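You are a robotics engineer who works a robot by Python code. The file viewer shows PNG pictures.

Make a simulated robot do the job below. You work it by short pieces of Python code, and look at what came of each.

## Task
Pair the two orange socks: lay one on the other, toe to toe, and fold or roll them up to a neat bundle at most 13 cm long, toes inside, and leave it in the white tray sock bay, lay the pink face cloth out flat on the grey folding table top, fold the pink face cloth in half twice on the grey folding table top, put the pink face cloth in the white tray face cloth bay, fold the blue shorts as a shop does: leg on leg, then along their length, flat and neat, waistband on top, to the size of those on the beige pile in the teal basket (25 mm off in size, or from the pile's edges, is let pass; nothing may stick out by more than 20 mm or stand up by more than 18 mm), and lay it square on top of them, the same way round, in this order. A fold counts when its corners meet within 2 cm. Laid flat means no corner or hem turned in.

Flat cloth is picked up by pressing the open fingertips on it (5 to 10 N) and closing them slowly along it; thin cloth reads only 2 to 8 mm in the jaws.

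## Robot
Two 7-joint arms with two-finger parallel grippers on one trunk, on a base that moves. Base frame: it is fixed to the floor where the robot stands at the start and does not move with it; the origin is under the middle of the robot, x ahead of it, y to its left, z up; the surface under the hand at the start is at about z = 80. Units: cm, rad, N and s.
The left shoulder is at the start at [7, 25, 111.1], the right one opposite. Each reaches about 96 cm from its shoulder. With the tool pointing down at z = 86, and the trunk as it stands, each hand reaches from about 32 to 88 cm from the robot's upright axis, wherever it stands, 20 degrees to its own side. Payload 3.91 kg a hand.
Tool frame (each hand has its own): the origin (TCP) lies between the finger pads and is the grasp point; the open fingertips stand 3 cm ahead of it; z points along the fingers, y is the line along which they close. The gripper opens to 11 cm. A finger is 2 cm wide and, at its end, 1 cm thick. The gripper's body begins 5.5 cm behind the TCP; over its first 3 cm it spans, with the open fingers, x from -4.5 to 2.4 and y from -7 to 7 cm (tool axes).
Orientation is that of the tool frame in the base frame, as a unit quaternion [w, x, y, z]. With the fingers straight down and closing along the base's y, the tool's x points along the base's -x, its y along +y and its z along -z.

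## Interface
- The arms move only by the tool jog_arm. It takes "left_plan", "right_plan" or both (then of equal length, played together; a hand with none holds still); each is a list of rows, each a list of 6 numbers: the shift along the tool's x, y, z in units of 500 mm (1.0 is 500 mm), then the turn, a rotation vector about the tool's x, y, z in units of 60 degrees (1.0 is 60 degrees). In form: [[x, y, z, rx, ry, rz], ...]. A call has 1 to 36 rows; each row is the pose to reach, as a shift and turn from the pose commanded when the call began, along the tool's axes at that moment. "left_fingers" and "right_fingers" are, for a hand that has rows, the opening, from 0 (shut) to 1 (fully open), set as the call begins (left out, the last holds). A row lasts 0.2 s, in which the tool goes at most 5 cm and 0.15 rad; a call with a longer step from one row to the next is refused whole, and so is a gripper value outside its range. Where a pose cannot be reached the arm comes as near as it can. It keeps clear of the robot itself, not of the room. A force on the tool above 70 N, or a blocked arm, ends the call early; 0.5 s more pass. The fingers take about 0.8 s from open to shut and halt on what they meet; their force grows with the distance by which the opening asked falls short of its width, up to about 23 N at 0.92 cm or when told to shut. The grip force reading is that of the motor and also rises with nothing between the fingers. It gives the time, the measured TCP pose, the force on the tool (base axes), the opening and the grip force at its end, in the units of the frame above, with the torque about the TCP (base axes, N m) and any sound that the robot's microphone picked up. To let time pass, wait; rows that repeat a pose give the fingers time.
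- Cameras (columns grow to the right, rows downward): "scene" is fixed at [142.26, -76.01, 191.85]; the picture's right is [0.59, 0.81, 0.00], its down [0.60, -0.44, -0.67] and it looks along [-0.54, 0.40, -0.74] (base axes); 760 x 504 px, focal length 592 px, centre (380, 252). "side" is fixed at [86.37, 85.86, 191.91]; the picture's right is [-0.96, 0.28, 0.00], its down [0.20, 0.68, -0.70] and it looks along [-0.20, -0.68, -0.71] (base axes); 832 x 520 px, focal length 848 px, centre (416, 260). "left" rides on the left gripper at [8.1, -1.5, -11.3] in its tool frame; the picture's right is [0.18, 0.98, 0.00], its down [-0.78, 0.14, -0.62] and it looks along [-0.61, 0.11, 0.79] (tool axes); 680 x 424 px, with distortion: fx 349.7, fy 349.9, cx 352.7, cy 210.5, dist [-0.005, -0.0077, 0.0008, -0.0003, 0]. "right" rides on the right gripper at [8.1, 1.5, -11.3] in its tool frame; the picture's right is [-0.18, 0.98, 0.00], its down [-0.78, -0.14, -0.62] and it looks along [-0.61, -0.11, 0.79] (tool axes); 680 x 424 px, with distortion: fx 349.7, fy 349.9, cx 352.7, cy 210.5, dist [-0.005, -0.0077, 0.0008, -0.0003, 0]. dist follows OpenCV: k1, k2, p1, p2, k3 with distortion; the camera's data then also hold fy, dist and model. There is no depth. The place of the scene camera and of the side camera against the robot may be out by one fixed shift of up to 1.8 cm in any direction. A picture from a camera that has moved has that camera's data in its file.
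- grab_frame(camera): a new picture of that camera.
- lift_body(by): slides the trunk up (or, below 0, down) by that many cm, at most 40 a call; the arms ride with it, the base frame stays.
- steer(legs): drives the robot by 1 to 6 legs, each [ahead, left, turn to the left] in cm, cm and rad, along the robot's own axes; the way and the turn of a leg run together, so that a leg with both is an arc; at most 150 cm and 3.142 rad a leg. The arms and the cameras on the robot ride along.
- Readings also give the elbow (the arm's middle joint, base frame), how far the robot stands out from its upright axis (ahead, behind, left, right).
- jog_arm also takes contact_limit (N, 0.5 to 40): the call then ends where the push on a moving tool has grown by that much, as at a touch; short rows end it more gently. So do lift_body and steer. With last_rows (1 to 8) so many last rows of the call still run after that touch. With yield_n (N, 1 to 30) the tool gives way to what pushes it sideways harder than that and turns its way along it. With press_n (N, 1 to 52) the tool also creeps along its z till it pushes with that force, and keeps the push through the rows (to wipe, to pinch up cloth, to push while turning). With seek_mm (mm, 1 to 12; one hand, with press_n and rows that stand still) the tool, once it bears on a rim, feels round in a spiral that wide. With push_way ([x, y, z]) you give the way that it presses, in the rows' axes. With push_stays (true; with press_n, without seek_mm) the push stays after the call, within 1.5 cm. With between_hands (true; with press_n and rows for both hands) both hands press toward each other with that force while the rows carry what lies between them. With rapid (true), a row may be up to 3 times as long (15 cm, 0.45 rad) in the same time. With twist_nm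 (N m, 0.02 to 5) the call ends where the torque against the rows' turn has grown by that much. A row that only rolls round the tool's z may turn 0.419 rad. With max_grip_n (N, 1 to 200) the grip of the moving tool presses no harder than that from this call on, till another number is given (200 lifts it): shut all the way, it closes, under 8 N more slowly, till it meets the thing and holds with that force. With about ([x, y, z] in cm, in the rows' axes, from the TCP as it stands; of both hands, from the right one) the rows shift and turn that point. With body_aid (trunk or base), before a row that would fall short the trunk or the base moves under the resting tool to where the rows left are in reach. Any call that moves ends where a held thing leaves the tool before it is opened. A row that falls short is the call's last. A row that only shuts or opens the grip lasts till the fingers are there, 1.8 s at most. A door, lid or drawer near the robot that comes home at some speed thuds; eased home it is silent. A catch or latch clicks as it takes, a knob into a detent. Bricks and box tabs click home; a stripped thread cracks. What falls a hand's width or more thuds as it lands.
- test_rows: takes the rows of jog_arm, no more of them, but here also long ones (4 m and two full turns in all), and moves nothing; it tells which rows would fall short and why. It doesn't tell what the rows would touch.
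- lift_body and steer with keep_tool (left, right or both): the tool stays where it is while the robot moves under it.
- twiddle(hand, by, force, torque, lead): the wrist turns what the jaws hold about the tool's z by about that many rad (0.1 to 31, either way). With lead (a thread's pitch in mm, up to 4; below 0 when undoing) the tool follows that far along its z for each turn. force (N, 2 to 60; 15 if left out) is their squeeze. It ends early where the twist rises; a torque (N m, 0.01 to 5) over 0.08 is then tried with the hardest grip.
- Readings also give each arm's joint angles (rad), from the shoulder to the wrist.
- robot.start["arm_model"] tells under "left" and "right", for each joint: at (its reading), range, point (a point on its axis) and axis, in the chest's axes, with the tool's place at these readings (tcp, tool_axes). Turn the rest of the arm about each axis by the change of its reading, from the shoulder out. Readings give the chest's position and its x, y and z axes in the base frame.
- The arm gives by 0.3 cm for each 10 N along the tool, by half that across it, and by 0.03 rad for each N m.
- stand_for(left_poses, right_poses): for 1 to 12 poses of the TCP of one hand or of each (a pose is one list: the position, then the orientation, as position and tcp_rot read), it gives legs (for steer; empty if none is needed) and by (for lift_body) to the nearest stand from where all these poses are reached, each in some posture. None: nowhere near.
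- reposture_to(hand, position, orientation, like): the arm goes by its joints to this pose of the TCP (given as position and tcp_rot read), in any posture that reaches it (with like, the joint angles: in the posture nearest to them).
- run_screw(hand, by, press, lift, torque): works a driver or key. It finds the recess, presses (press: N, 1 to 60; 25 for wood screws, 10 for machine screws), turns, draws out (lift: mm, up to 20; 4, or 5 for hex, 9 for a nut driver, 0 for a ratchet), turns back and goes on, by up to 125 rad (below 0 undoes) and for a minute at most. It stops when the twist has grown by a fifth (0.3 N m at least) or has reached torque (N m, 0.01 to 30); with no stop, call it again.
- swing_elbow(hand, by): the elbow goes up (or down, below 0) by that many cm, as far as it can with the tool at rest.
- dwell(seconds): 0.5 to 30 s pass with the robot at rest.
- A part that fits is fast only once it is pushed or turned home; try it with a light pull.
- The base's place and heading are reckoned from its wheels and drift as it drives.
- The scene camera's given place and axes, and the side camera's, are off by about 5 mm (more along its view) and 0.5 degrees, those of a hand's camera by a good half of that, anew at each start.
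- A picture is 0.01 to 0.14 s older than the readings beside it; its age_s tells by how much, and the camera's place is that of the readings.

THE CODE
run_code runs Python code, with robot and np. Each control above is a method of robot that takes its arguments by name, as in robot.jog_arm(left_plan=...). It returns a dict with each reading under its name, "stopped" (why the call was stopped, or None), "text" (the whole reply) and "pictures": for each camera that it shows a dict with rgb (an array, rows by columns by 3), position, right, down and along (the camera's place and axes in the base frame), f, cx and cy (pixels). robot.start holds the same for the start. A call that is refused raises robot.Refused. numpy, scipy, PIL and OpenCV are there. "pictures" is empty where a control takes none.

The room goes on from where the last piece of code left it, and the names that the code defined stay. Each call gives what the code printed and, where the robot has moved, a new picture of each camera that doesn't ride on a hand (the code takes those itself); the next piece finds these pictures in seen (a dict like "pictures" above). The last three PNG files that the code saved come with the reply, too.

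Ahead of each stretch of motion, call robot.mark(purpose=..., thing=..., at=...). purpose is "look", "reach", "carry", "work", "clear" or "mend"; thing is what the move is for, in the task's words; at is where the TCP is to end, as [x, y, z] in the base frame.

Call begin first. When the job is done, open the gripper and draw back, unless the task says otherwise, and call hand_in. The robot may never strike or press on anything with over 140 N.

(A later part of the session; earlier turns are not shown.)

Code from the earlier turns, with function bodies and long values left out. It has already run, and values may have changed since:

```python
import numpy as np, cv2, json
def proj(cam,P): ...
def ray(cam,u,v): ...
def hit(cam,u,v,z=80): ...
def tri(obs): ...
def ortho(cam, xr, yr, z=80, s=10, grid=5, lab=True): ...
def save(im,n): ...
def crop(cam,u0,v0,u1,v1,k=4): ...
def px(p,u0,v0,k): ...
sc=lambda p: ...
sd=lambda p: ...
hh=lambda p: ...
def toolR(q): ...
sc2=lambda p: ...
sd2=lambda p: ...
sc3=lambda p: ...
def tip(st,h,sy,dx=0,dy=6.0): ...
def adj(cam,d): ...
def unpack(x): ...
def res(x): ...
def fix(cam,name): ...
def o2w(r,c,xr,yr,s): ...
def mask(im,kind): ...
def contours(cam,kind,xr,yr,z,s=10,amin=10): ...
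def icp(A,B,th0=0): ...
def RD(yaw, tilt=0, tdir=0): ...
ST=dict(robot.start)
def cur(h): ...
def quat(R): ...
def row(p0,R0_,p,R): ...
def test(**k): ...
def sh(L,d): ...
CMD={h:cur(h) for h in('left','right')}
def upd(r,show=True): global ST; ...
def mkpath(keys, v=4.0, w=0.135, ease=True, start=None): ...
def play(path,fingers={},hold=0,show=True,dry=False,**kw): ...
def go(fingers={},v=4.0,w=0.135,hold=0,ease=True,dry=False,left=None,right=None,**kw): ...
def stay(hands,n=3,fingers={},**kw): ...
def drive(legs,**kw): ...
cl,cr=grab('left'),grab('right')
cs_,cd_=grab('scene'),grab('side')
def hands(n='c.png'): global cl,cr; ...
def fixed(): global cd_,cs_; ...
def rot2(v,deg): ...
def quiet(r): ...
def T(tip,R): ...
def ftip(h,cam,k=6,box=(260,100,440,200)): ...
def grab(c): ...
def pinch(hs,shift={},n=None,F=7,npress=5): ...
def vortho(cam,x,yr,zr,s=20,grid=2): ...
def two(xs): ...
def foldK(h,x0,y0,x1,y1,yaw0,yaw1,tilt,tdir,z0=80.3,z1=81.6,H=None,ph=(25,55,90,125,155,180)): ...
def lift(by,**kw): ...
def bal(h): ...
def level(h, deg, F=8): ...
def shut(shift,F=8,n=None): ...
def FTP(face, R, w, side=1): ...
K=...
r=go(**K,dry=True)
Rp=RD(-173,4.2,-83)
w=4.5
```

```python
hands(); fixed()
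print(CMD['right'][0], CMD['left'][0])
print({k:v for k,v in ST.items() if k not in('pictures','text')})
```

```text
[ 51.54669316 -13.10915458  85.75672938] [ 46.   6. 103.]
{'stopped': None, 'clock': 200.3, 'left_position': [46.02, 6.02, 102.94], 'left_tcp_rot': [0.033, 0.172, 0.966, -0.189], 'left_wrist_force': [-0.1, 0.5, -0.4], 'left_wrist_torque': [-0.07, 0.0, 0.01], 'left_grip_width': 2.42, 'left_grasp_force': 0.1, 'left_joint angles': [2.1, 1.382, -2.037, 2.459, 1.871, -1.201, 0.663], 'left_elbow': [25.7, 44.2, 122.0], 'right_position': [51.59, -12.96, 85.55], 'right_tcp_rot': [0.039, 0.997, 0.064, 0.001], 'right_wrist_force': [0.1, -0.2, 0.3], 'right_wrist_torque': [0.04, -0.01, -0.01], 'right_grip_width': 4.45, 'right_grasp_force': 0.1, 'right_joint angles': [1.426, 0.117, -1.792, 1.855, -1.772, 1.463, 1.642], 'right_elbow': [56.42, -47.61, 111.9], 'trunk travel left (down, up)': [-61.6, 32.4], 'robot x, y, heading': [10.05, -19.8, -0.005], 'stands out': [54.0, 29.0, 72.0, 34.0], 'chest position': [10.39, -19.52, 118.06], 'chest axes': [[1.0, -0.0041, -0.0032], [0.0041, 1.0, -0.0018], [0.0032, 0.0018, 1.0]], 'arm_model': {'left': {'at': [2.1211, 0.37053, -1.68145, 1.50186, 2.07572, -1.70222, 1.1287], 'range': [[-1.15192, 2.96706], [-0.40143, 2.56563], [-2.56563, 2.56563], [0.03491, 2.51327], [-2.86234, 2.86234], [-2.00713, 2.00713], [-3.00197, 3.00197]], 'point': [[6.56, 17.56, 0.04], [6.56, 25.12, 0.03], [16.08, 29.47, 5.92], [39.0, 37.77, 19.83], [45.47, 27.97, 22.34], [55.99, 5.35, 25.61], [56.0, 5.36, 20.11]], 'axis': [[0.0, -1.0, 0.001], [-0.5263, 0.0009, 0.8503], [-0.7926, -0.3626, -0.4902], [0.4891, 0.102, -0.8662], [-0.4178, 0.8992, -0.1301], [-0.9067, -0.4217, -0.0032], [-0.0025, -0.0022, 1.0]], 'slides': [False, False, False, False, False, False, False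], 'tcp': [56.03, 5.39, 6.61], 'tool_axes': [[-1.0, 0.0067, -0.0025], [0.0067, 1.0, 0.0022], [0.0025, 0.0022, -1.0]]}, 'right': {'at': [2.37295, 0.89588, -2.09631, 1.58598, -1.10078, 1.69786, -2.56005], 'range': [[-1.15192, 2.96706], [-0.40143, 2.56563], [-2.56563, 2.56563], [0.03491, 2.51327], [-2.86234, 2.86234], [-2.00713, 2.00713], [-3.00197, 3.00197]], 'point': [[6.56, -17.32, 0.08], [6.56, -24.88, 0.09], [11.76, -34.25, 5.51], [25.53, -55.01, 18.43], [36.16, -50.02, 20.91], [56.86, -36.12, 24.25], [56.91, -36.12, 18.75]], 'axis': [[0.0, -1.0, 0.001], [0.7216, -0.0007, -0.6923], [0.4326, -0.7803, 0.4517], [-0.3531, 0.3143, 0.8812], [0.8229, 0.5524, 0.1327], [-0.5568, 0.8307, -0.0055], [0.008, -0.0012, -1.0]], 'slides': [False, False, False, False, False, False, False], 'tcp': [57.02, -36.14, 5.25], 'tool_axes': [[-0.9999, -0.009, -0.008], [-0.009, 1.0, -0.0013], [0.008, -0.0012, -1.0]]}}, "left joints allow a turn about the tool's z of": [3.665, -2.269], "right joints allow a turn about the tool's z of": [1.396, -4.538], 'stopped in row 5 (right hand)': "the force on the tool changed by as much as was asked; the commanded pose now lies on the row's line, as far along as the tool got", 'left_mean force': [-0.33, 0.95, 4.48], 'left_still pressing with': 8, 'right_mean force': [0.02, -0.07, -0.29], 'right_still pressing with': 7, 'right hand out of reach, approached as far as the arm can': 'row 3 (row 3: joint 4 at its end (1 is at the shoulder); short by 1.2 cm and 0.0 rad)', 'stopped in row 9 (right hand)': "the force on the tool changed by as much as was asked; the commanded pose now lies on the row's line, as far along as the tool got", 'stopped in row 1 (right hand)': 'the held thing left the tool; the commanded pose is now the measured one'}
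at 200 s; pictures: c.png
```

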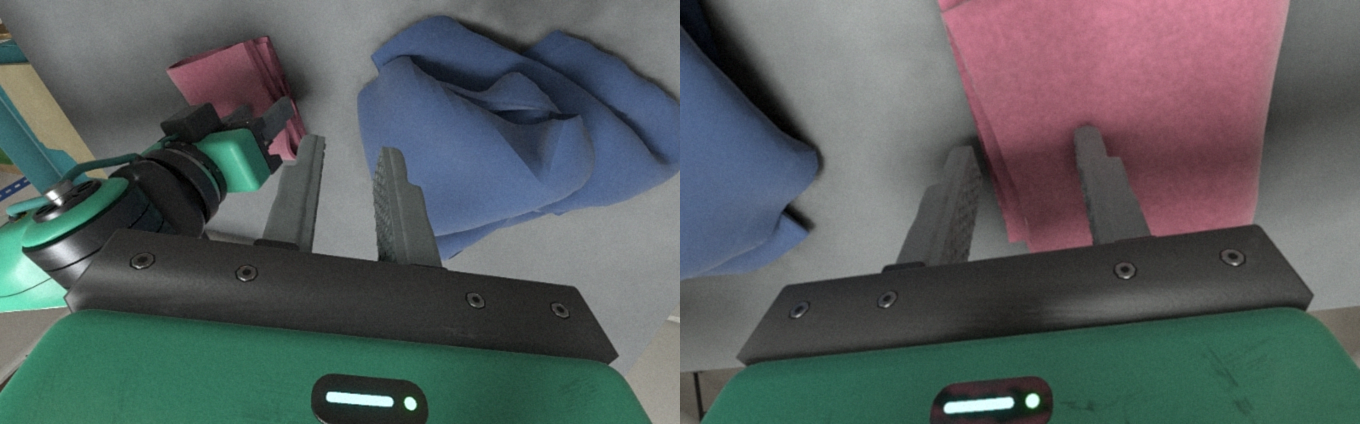

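```python
import inspect
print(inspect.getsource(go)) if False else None
a=ortho(cr,(42,63),(-28,-6),z=81.0,s=30,grid=2)
b=crop(cl,150,20,340,180,5)
c=crop(cd_,480,120,700,300,4)
save(a,'a.png'); save(b,'b.png'); save(cd_['rgb'],'d.png')
p,R=cur('right'); print(p,R, p+3*R[:,2])
print(CMD['right'])
```

```text
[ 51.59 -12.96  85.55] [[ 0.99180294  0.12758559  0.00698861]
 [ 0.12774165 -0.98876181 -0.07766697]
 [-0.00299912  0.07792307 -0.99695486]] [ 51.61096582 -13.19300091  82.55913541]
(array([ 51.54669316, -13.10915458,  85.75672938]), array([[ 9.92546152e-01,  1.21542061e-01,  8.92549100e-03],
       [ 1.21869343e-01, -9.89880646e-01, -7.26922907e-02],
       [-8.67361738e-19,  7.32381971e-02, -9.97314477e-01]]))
at 200 s; pictures: a.png, b.png, d.png
```

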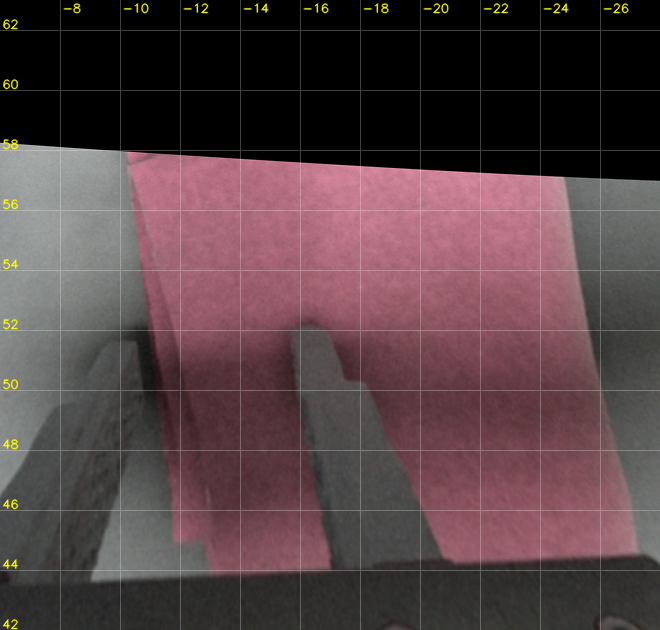

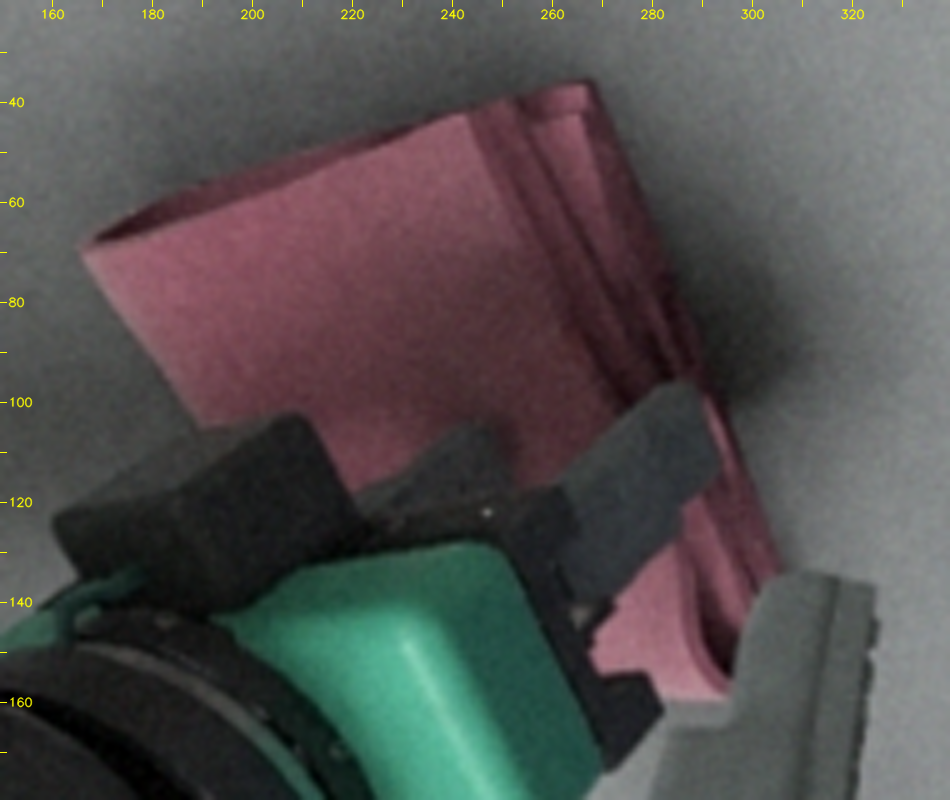

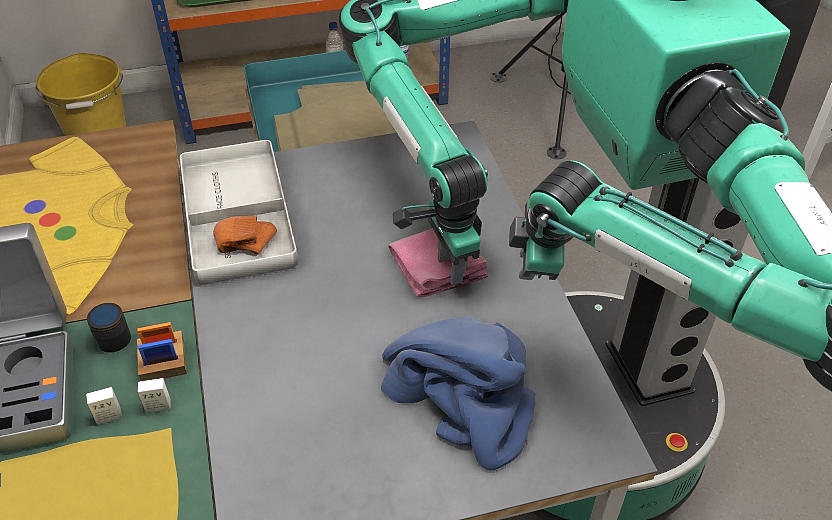

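```python
robot.mark(purpose='mend',thing='pink face cloth, upper half of the second fold',at=[51.6,-13.2,84.3])
Rp=RD(-173,4.2,-83)
r=go(right=[T((51.55,-13.5,81.3),Rp)],v=0.5,contact_limit=3)
p,R=cur('right'); print(p,p+3*R[:,2], ST['right_wrist_force'], bal('right'))
print('outer',p+3*R[:,2]-R[:,1]*2.22,'inner',p+3*R[:,2]+R[:,1]*2.22)
hands(); fixed()
a=ortho(cr,(42,60),(-22,-6),z=81.0,s=40,grid=2); save(a,'a.png')
save(crop(cl,150,20,340,180,5),'b.png')
```

```text
t=202.1 stopped=stopped in row 5 (right hand): the force on the tool changed by as much as was asked; the commanded pose now lies on the row's line, as far along as the tool got
 left p=[46.02, 6.01, 102.94] F=[-0.3, 0.4, -0.1] w=2.42 g=0.0
 right p=[51.59, -13.09, 84.32] F=[-0.6, 0.3, 2.4] w=4.45 g=0.1
  note: ["right joints allow a turn about the tool's z of: [1.396, -4.538]", "stopped in row 5 (right hand): the force on the tool changed by as much as was asked; the commanded pose now lies on the row's line, as far along as the tool got"]
[ 51.59 -13.09  84.32] [ 51.61134828 -13.32896626  81.32960882] [-0.6, 0.3, 2.4] (array([2.04, 2.91]), array([ 0.13, -0.99,  0.08]))
outer [ 51.32813509 -11.13426393  81.15220531] inner [ 51.89456146 -15.52366858  81.50701234]
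at 202 s; pictures: scene, side, c.png, a.png, b.png
```

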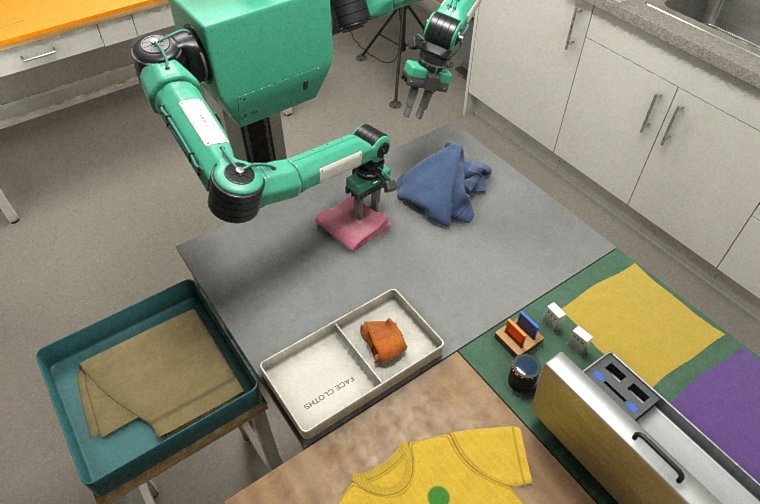

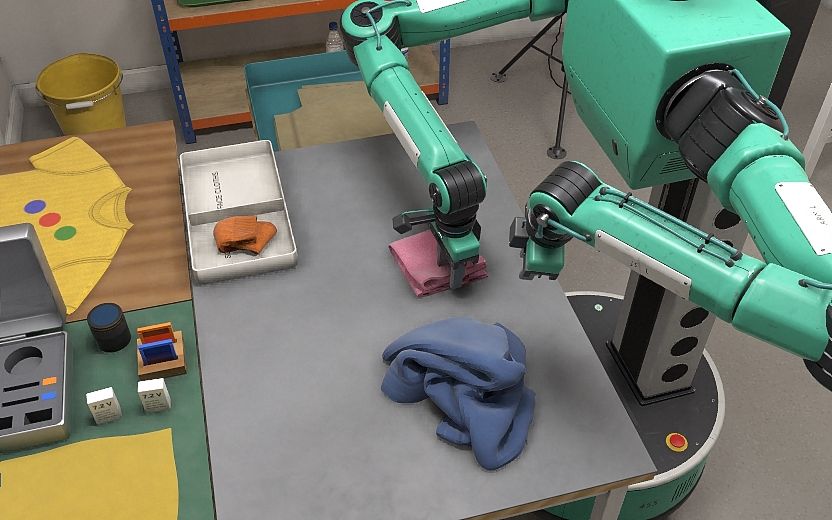

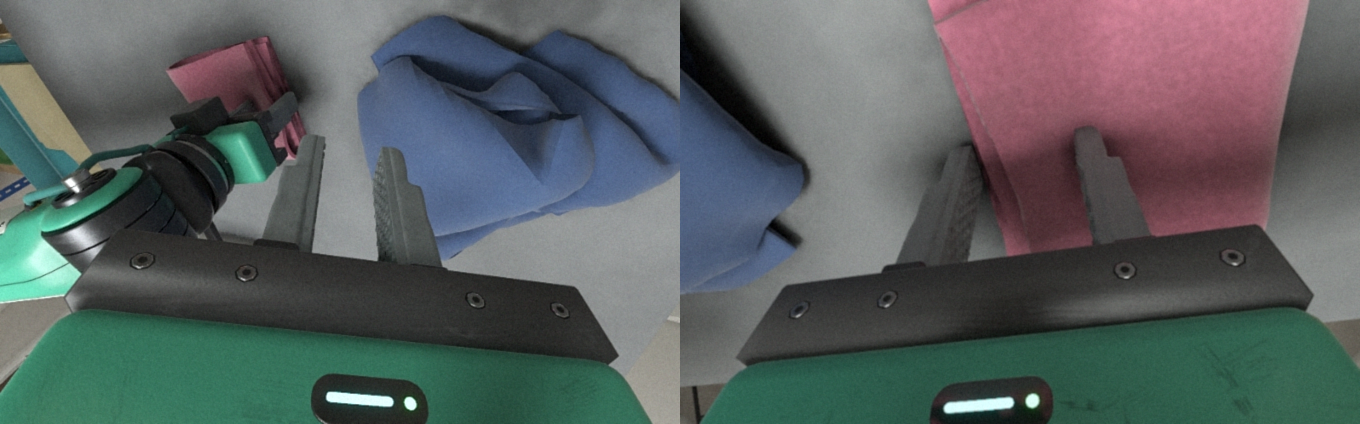

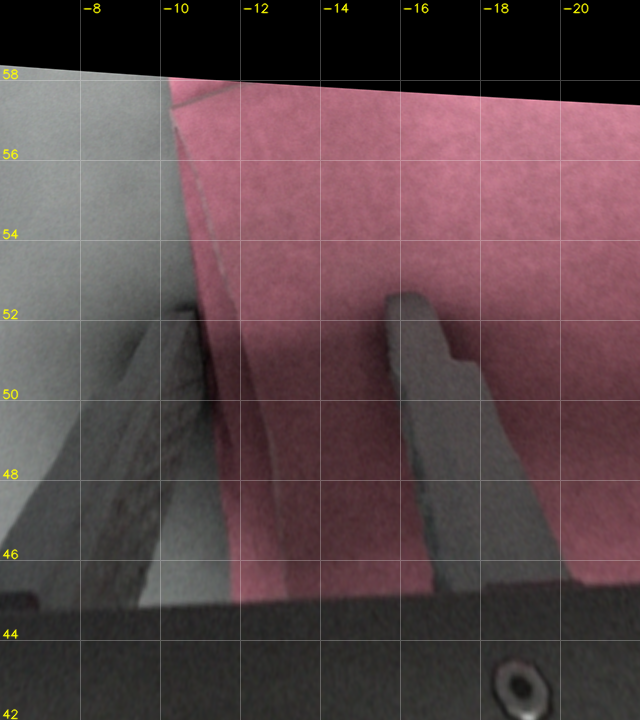

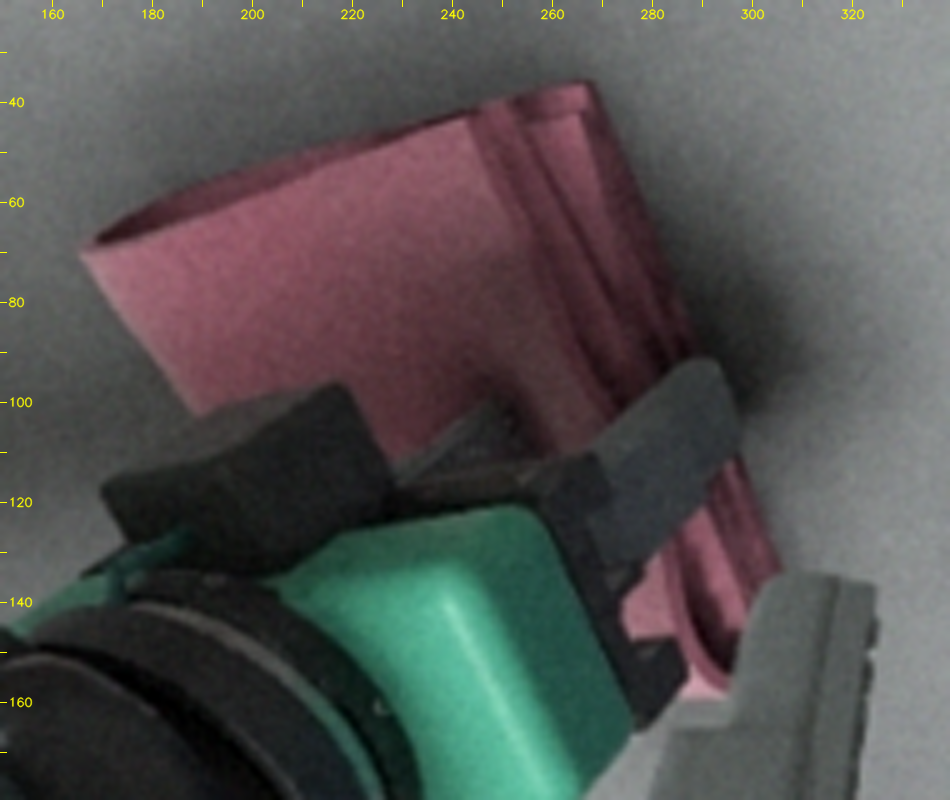

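```python
r=shut(dict(right=np.array([0.2,-1.6,0])),F=3)
p,R=cur('right'); print(p,p+3*R[:,2], ST['right_wrist_force'], ST['right_grip_width'])
hands(); fixed()
a=ortho(cr,(42,60),(-28,-6),z=81.0,s=30,grid=2); save(a,'a.png')
save(crop(cl,150,20,340,180,5),'b.png')
```

```text
t=205.4 stopped=None
 left p=[46.01, 6.01, 102.95] F=[-0.3, 0.3, -0.2] w=2.42 g=0.0
 right p=[51.71, -14.69, 84.38] F=[-0.2, 1.1, 3.5] w=1.43 g=6.3
  note: ["right joints allow a turn about the tool's z of: [1.396, -4.538]"]
[ 51.71 -14.69  84.38] [ 51.73618567 -14.9106812   81.3882423 ] [-0.2, 1.1, 3.5] 1.43
at 205 s; pictures: scene, side, c.png, a.png, b.png
```

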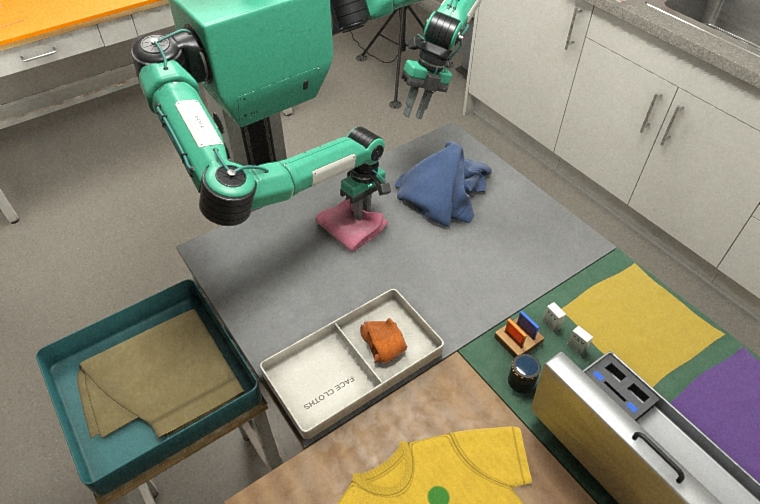

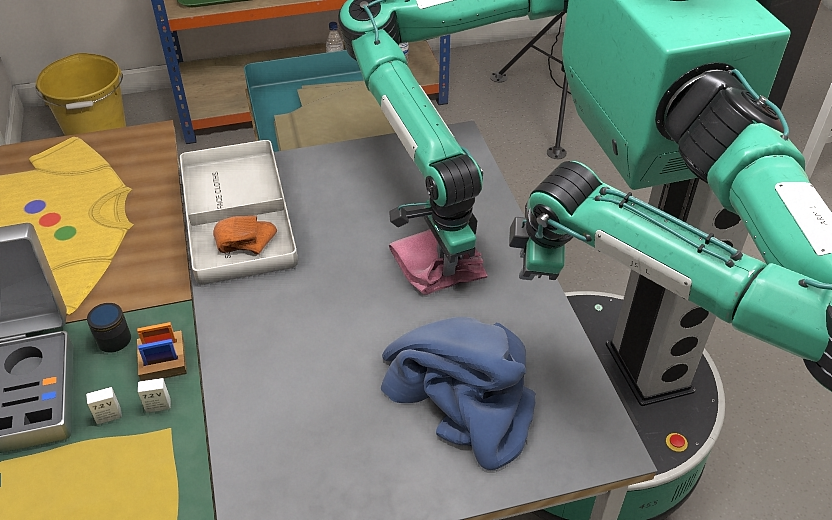

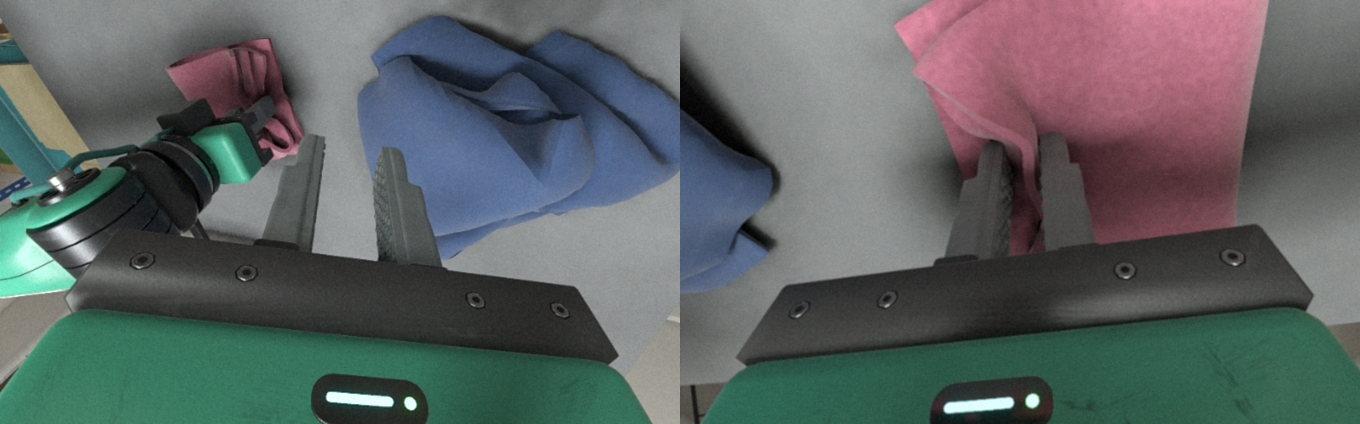

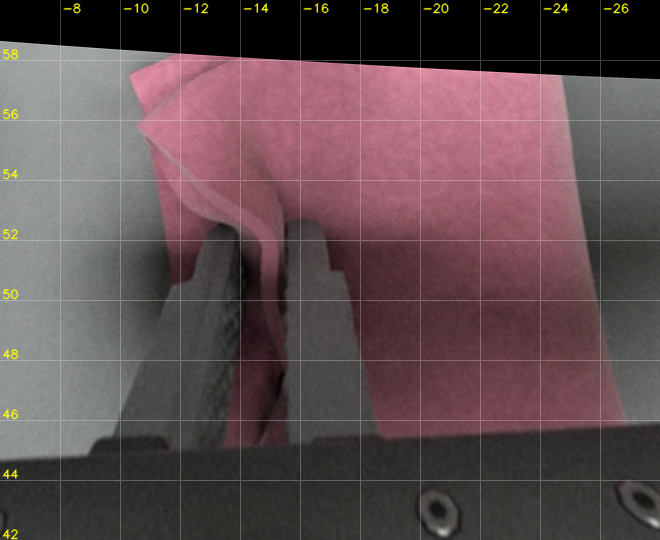

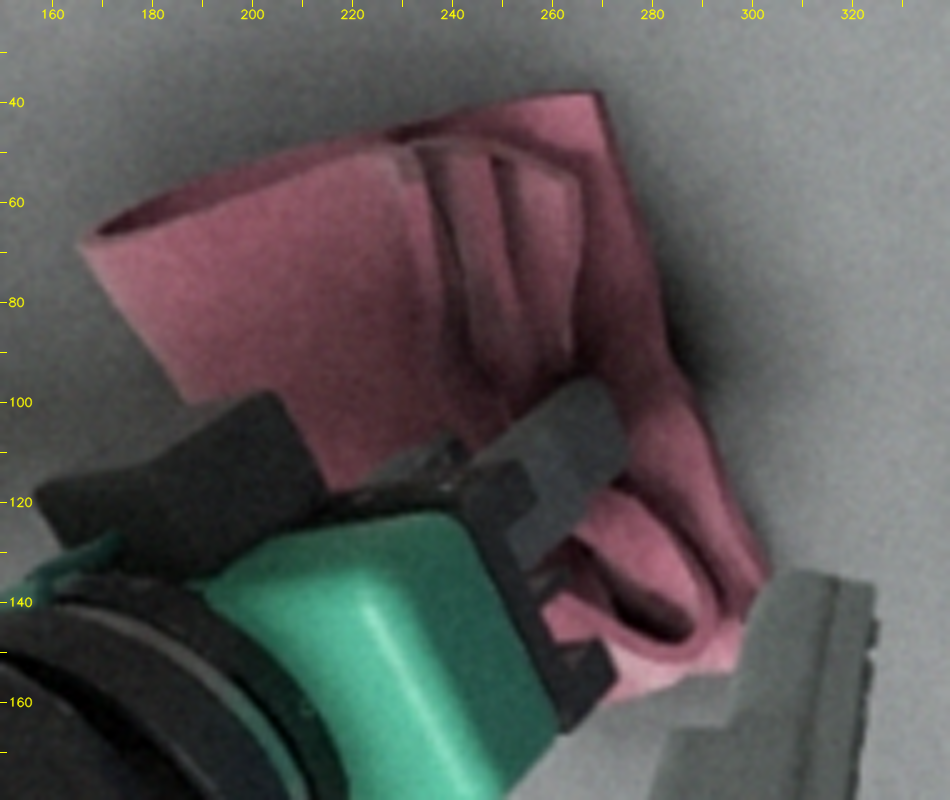

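```python
im=crop(cr,200,0,420,270,4).astype(float); im=np.clip((im/255)**.6*255,0,255).astype(np.uint8); save(im,'a.png')
im=crop(cd_,380,220,500,310,9).astype(float); im=np.clip((im/255)**.7*255,0,255).astype(np.uint8); save(im,'b.png')
im=crop(cs_,305,185,400,260,10); save(im,'d.png')
```

```text
at 205 s; pictures: a.png, b.png, d.png
```

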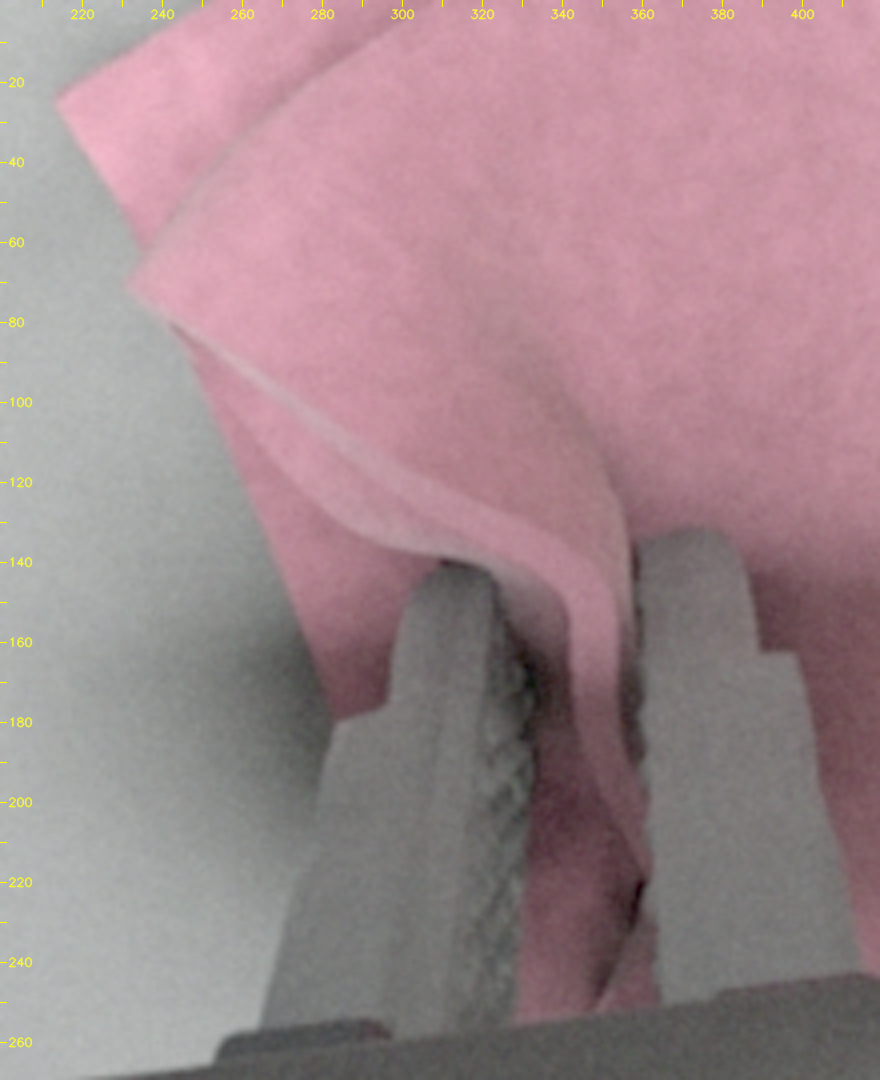

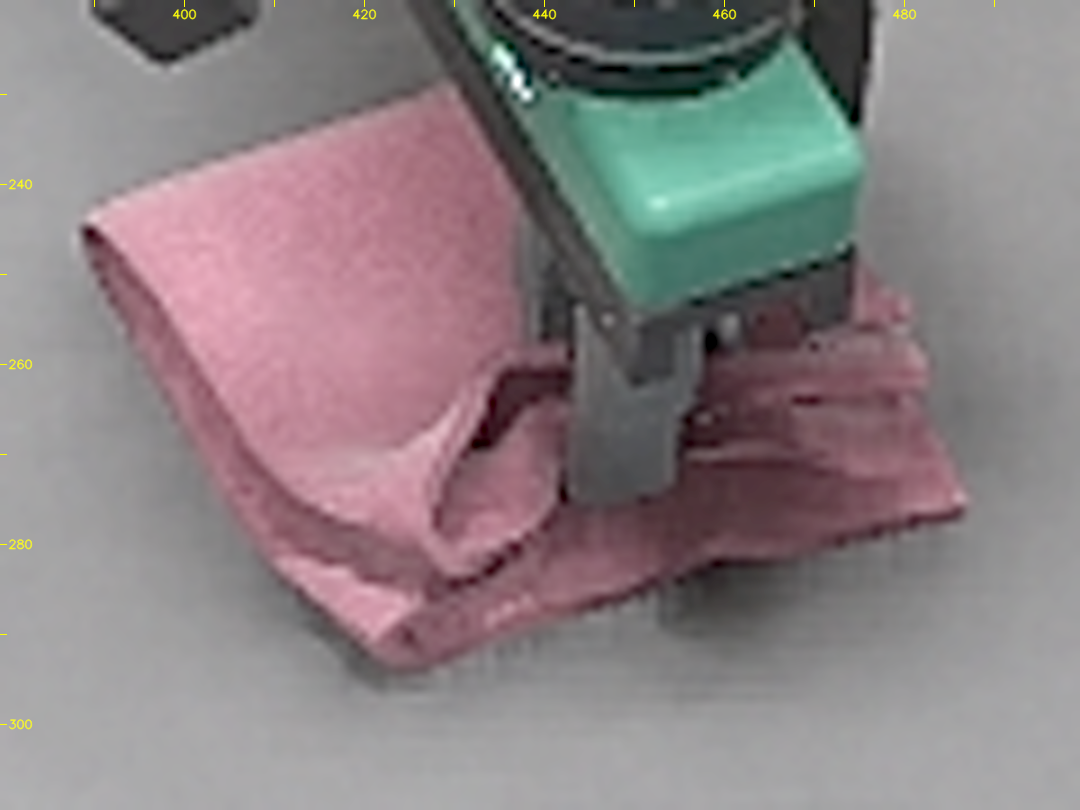

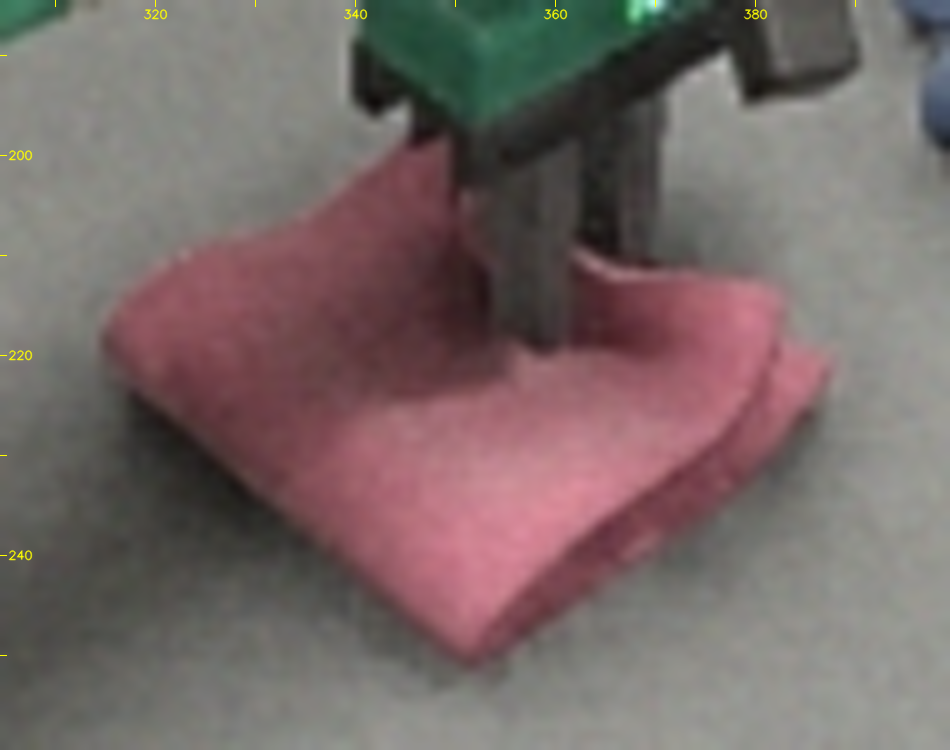

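```python
robot.mark(purpose='mend',thing='pink face cloth, let the caught lower hem go',at=[51.5,-13.0,84.5])
p0,R0_=CMD['right']; print(p0)
pa=p0+np.array([-0.22,1.75,0.1])
path={'right':[(p0+(pa-p0)*f,R0_) for f in (0.7,1,1,1)]}
r=play(path,fingers={'right':4.9},max_grip_n=200)
p,R=cur('right'); print(p,p+3*R[:,2], ST['right_wrist_force'], ST['right_grip_width'])
hands(); fixed()
a=ortho(cr,(42,60),(-28,-6),z=81.0,s=30,grid=2); save(a,'a.png')
save(crop(cl,150,20,340,180,5),'b.png')
im=crop(cd_,380,220,500,310,9).astype(float); im=np.clip((im/255)**.7*255,0,255).astype(np.uint8); save(im,'d.png')
```

```text
[ 51.71093563 -14.69788504  84.27310312]
t=206.5 stopped=None
 left p=[46.02, 6.01, 102.95] F=[-0.2, 0.1, -0.2] w=2.42 g=0.0
 right p=[51.48, -12.98, 84.46] F=[0.5, -0.8, 1.2] w=4.95 g=0.6
  note: ["right joints allow a turn about the tool's z of: [1.396, -4.538]"]
[ 51.48 -12.98  84.46] [ 51.50611826 -13.20673048  81.46869408] [0.5, -0.8, 1.2] 4.95
at 207 s; pictures: scene, side, a.png, b.png, d.png
```

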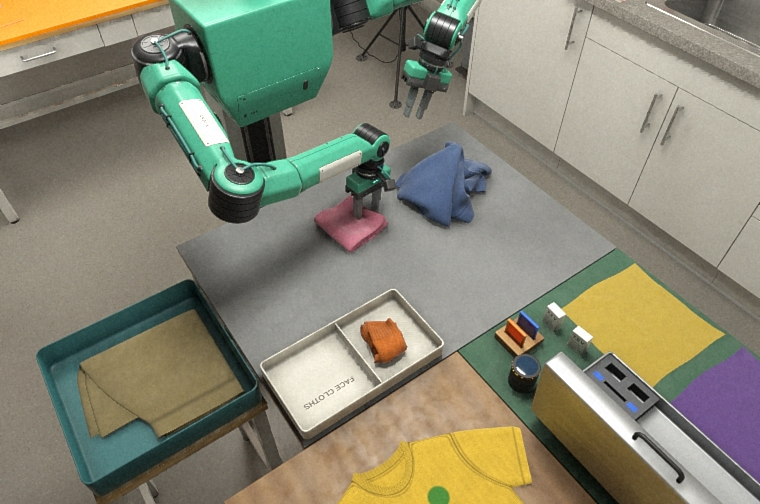

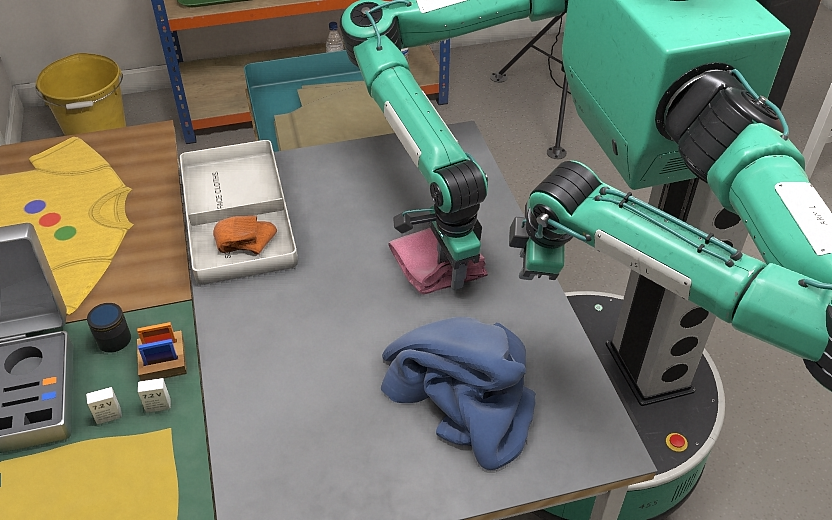

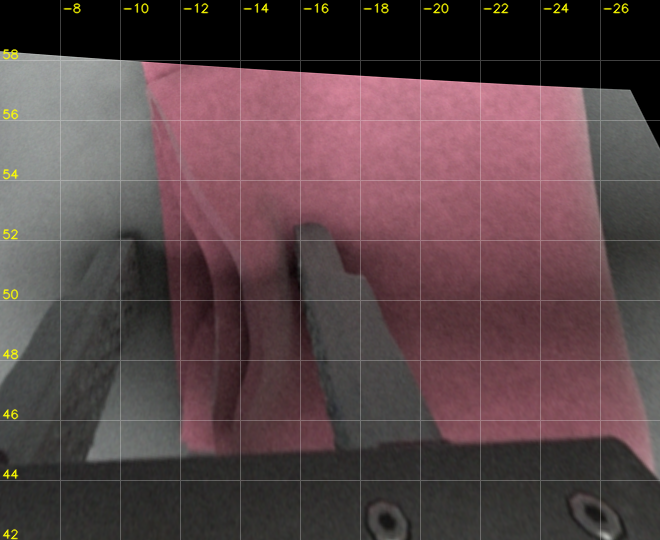

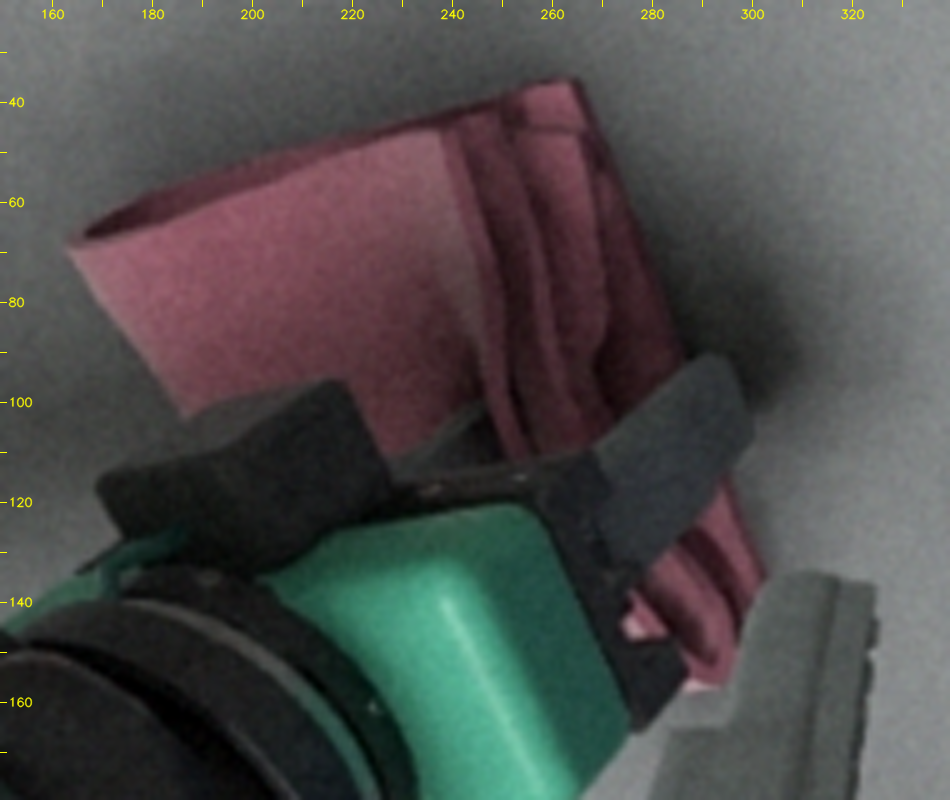

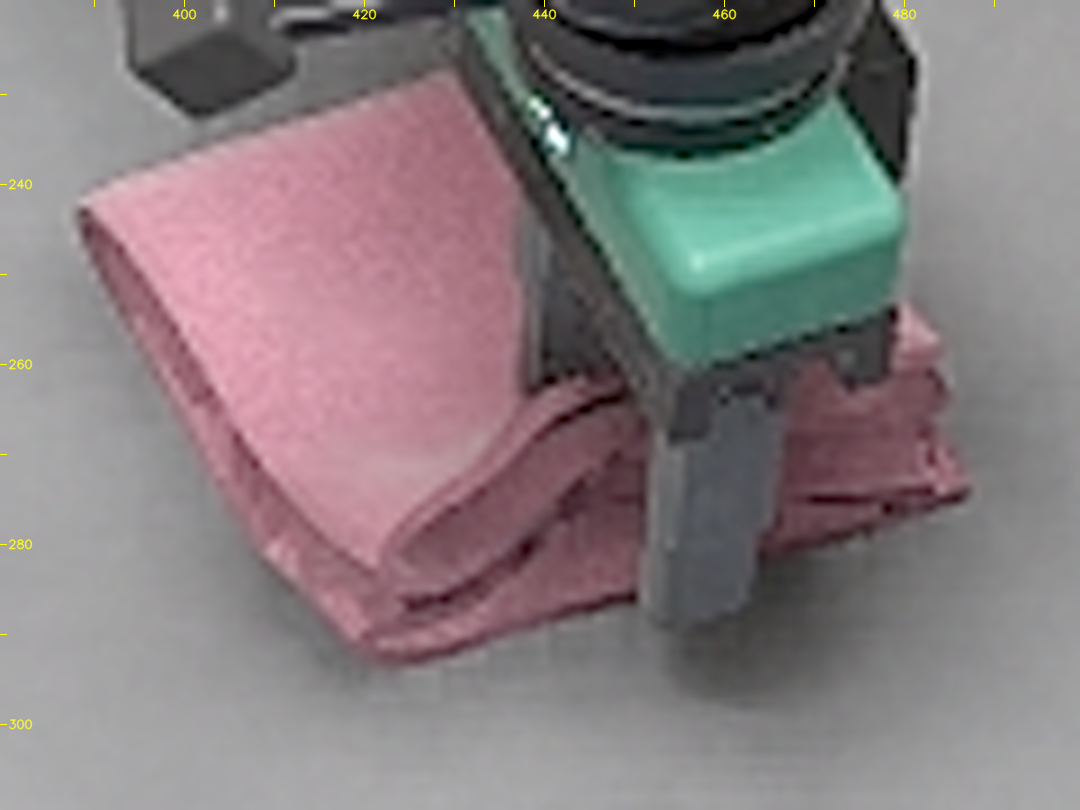

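```python
print(cl['position'], cr['position'])
def hity(cam,u,v,y):
    a=hit(cam,u,v,80); c=np.array(cam['position']); d=a-c; return c+d*(y-c[1])/d[1]
for n,u,v,y in [('bottom',279,80,-11.7),('L2',270,80,-12.3),('L2b',268,92,-13.0),('L3',259,85,-13.1),('L4',249,88,-13.9),('c1',265,36,-12.2),('c2',266,45,-12.3),('c3',250,42,-13.3),('c4',240,45,-13.5)]:
    print(n,hity(cl,u,v,y-0.3).round(2))
im=crop(cr,220,0,420,270,4).astype(float); im=np.clip((im/255)**.6*255,0,255).astype(np.uint8); save(im,'a.png')
im=crop(cl,220,25,320,165,7).astype(float); im=np.clip((im/160)**.8*255,0,255).astype(np.uint8); save(im,'b.png')
```

```text
[ 37.88118961  11.68858568 112.89726056] [ 59.35561561 -12.87713414  95.99003951]
bottom [ 48.43 -12.    81.  ]
L2 [ 48.14 -12.6   81.73]
L2b [ 49.39 -13.3   81.81]
L3 [ 48.26 -13.4   82.76]
L4 [ 48.27 -14.2   83.5 ]
c1 [ 44.09 -12.5   80.46]
c2 [ 44.91 -12.6   80.61]
c3 [ 44.24 -13.6   81.7 ]
c4 [ 44.13 -13.8   83.08]
at 207 s; pictures: a.png, b.png
```

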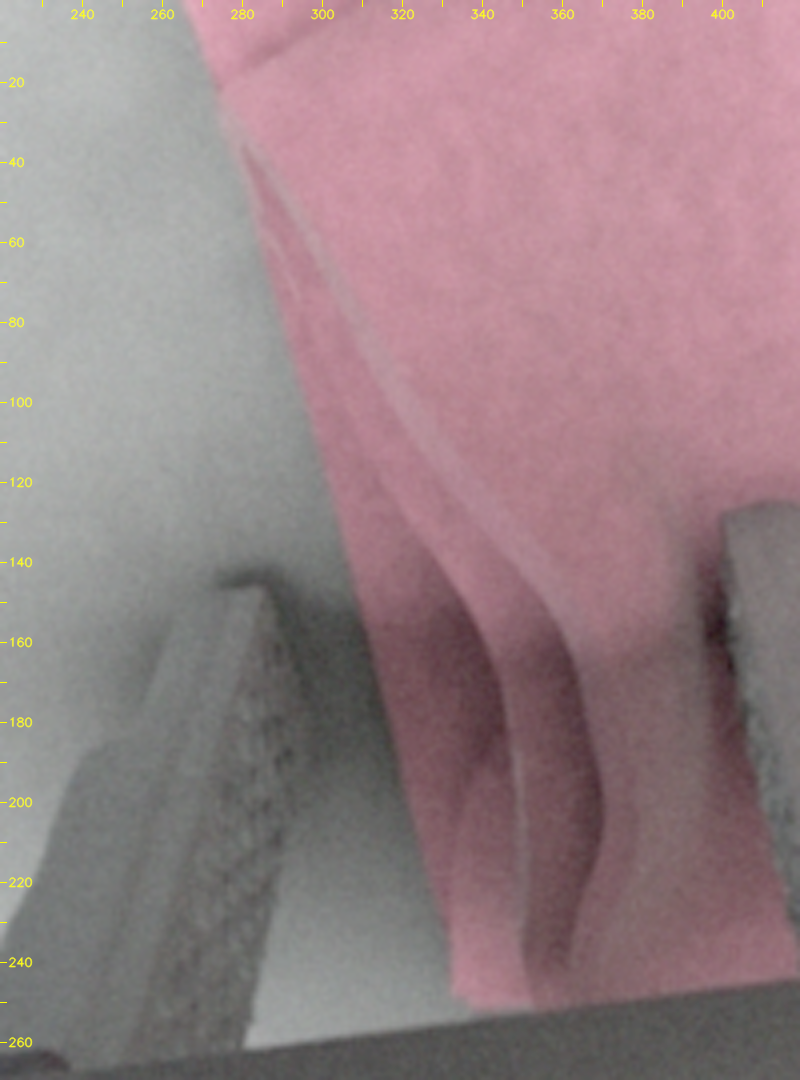

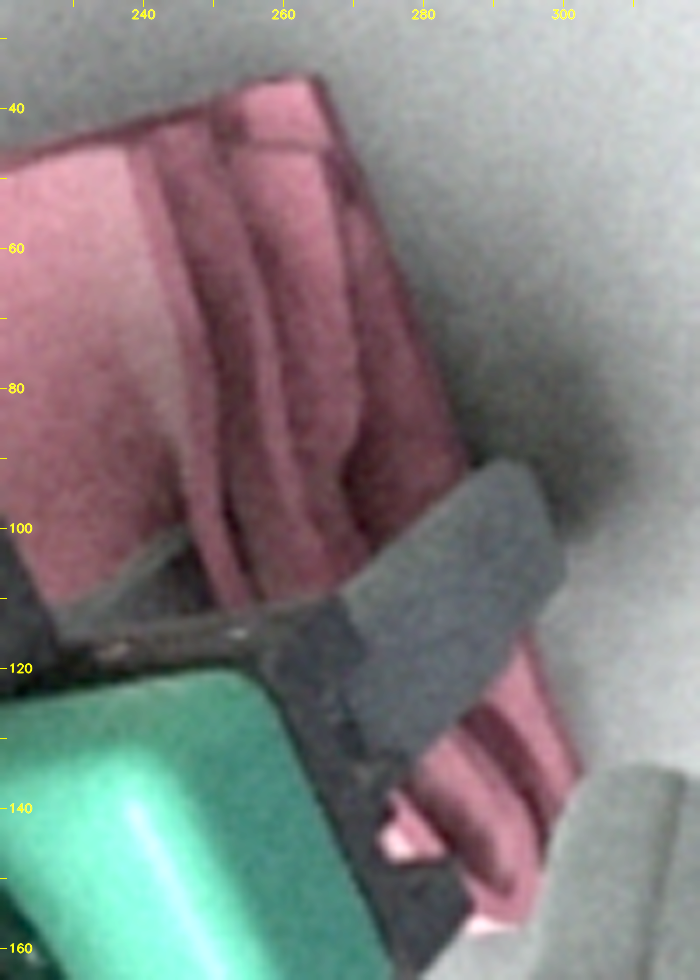

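```python
robot.mark(purpose='mend',thing='pink face cloth, upper half of the second fold',at=[48,-14.8,84.7])
Rq=RD(-173,5.6,97)
w=3.7
k1=FTP((49.8,-11.9,82.9),RD(-173),w,side=-1)
k2=FTP((47.8,-12.65,82.5),Rq,w,side=-1)
k3=FTP((47.8,-12.65,81.95),Rq,w,side=-1)
print(k3[0])
r=go(right=[k1,k2,k3],fingers={'right':w},v=1.2)
p,R=cur('right'); ww=ST['right_grip_width']
print('outer',p+3*R[:,2]-R[:,1]*ww/2,'inner',p+3*R[:,2]+R[:,1]*ww/2)
hands(); fixed()
im=crop(cr,220,0,440,270,4).astype(float); im=np.clip((im/255)**.6*255,0,255).astype(np.uint8); save(im,'a.png')
im=crop(cl,200,25,320,165,7).astype(float); im=np.clip((im/160)**.8*255,0,255).astype(np.uint8); save(im,'b.png')
im=crop(cd_,380,220,500,310,9).astype(float); im=np.clip((im/255)**.7*255,0,255).astype(np.uint8); save(im,'d.png')
```

```text
[ 48.06005935 -14.76801348  84.75515384]
t=208.0 stopped=None
 left p=[46.03, 6.02, 102.94] F=[-0.2, 0.5, -0.4] w=2.42 g=0.1
 right p=[48.07, -14.8, 84.85] F=[1.4, 0.1, 2.2] w=3.75 g=0.2
  note: ["right joints allow a turn about the tool's z of: [1.571, -4.712]"]
outer [ 47.80331518 -12.66767902  82.03971328] inner [ 48.26582985 -16.37228474  81.68690083]
at 208 s; pictures: scene, side, a.png, b.png, d.png
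```

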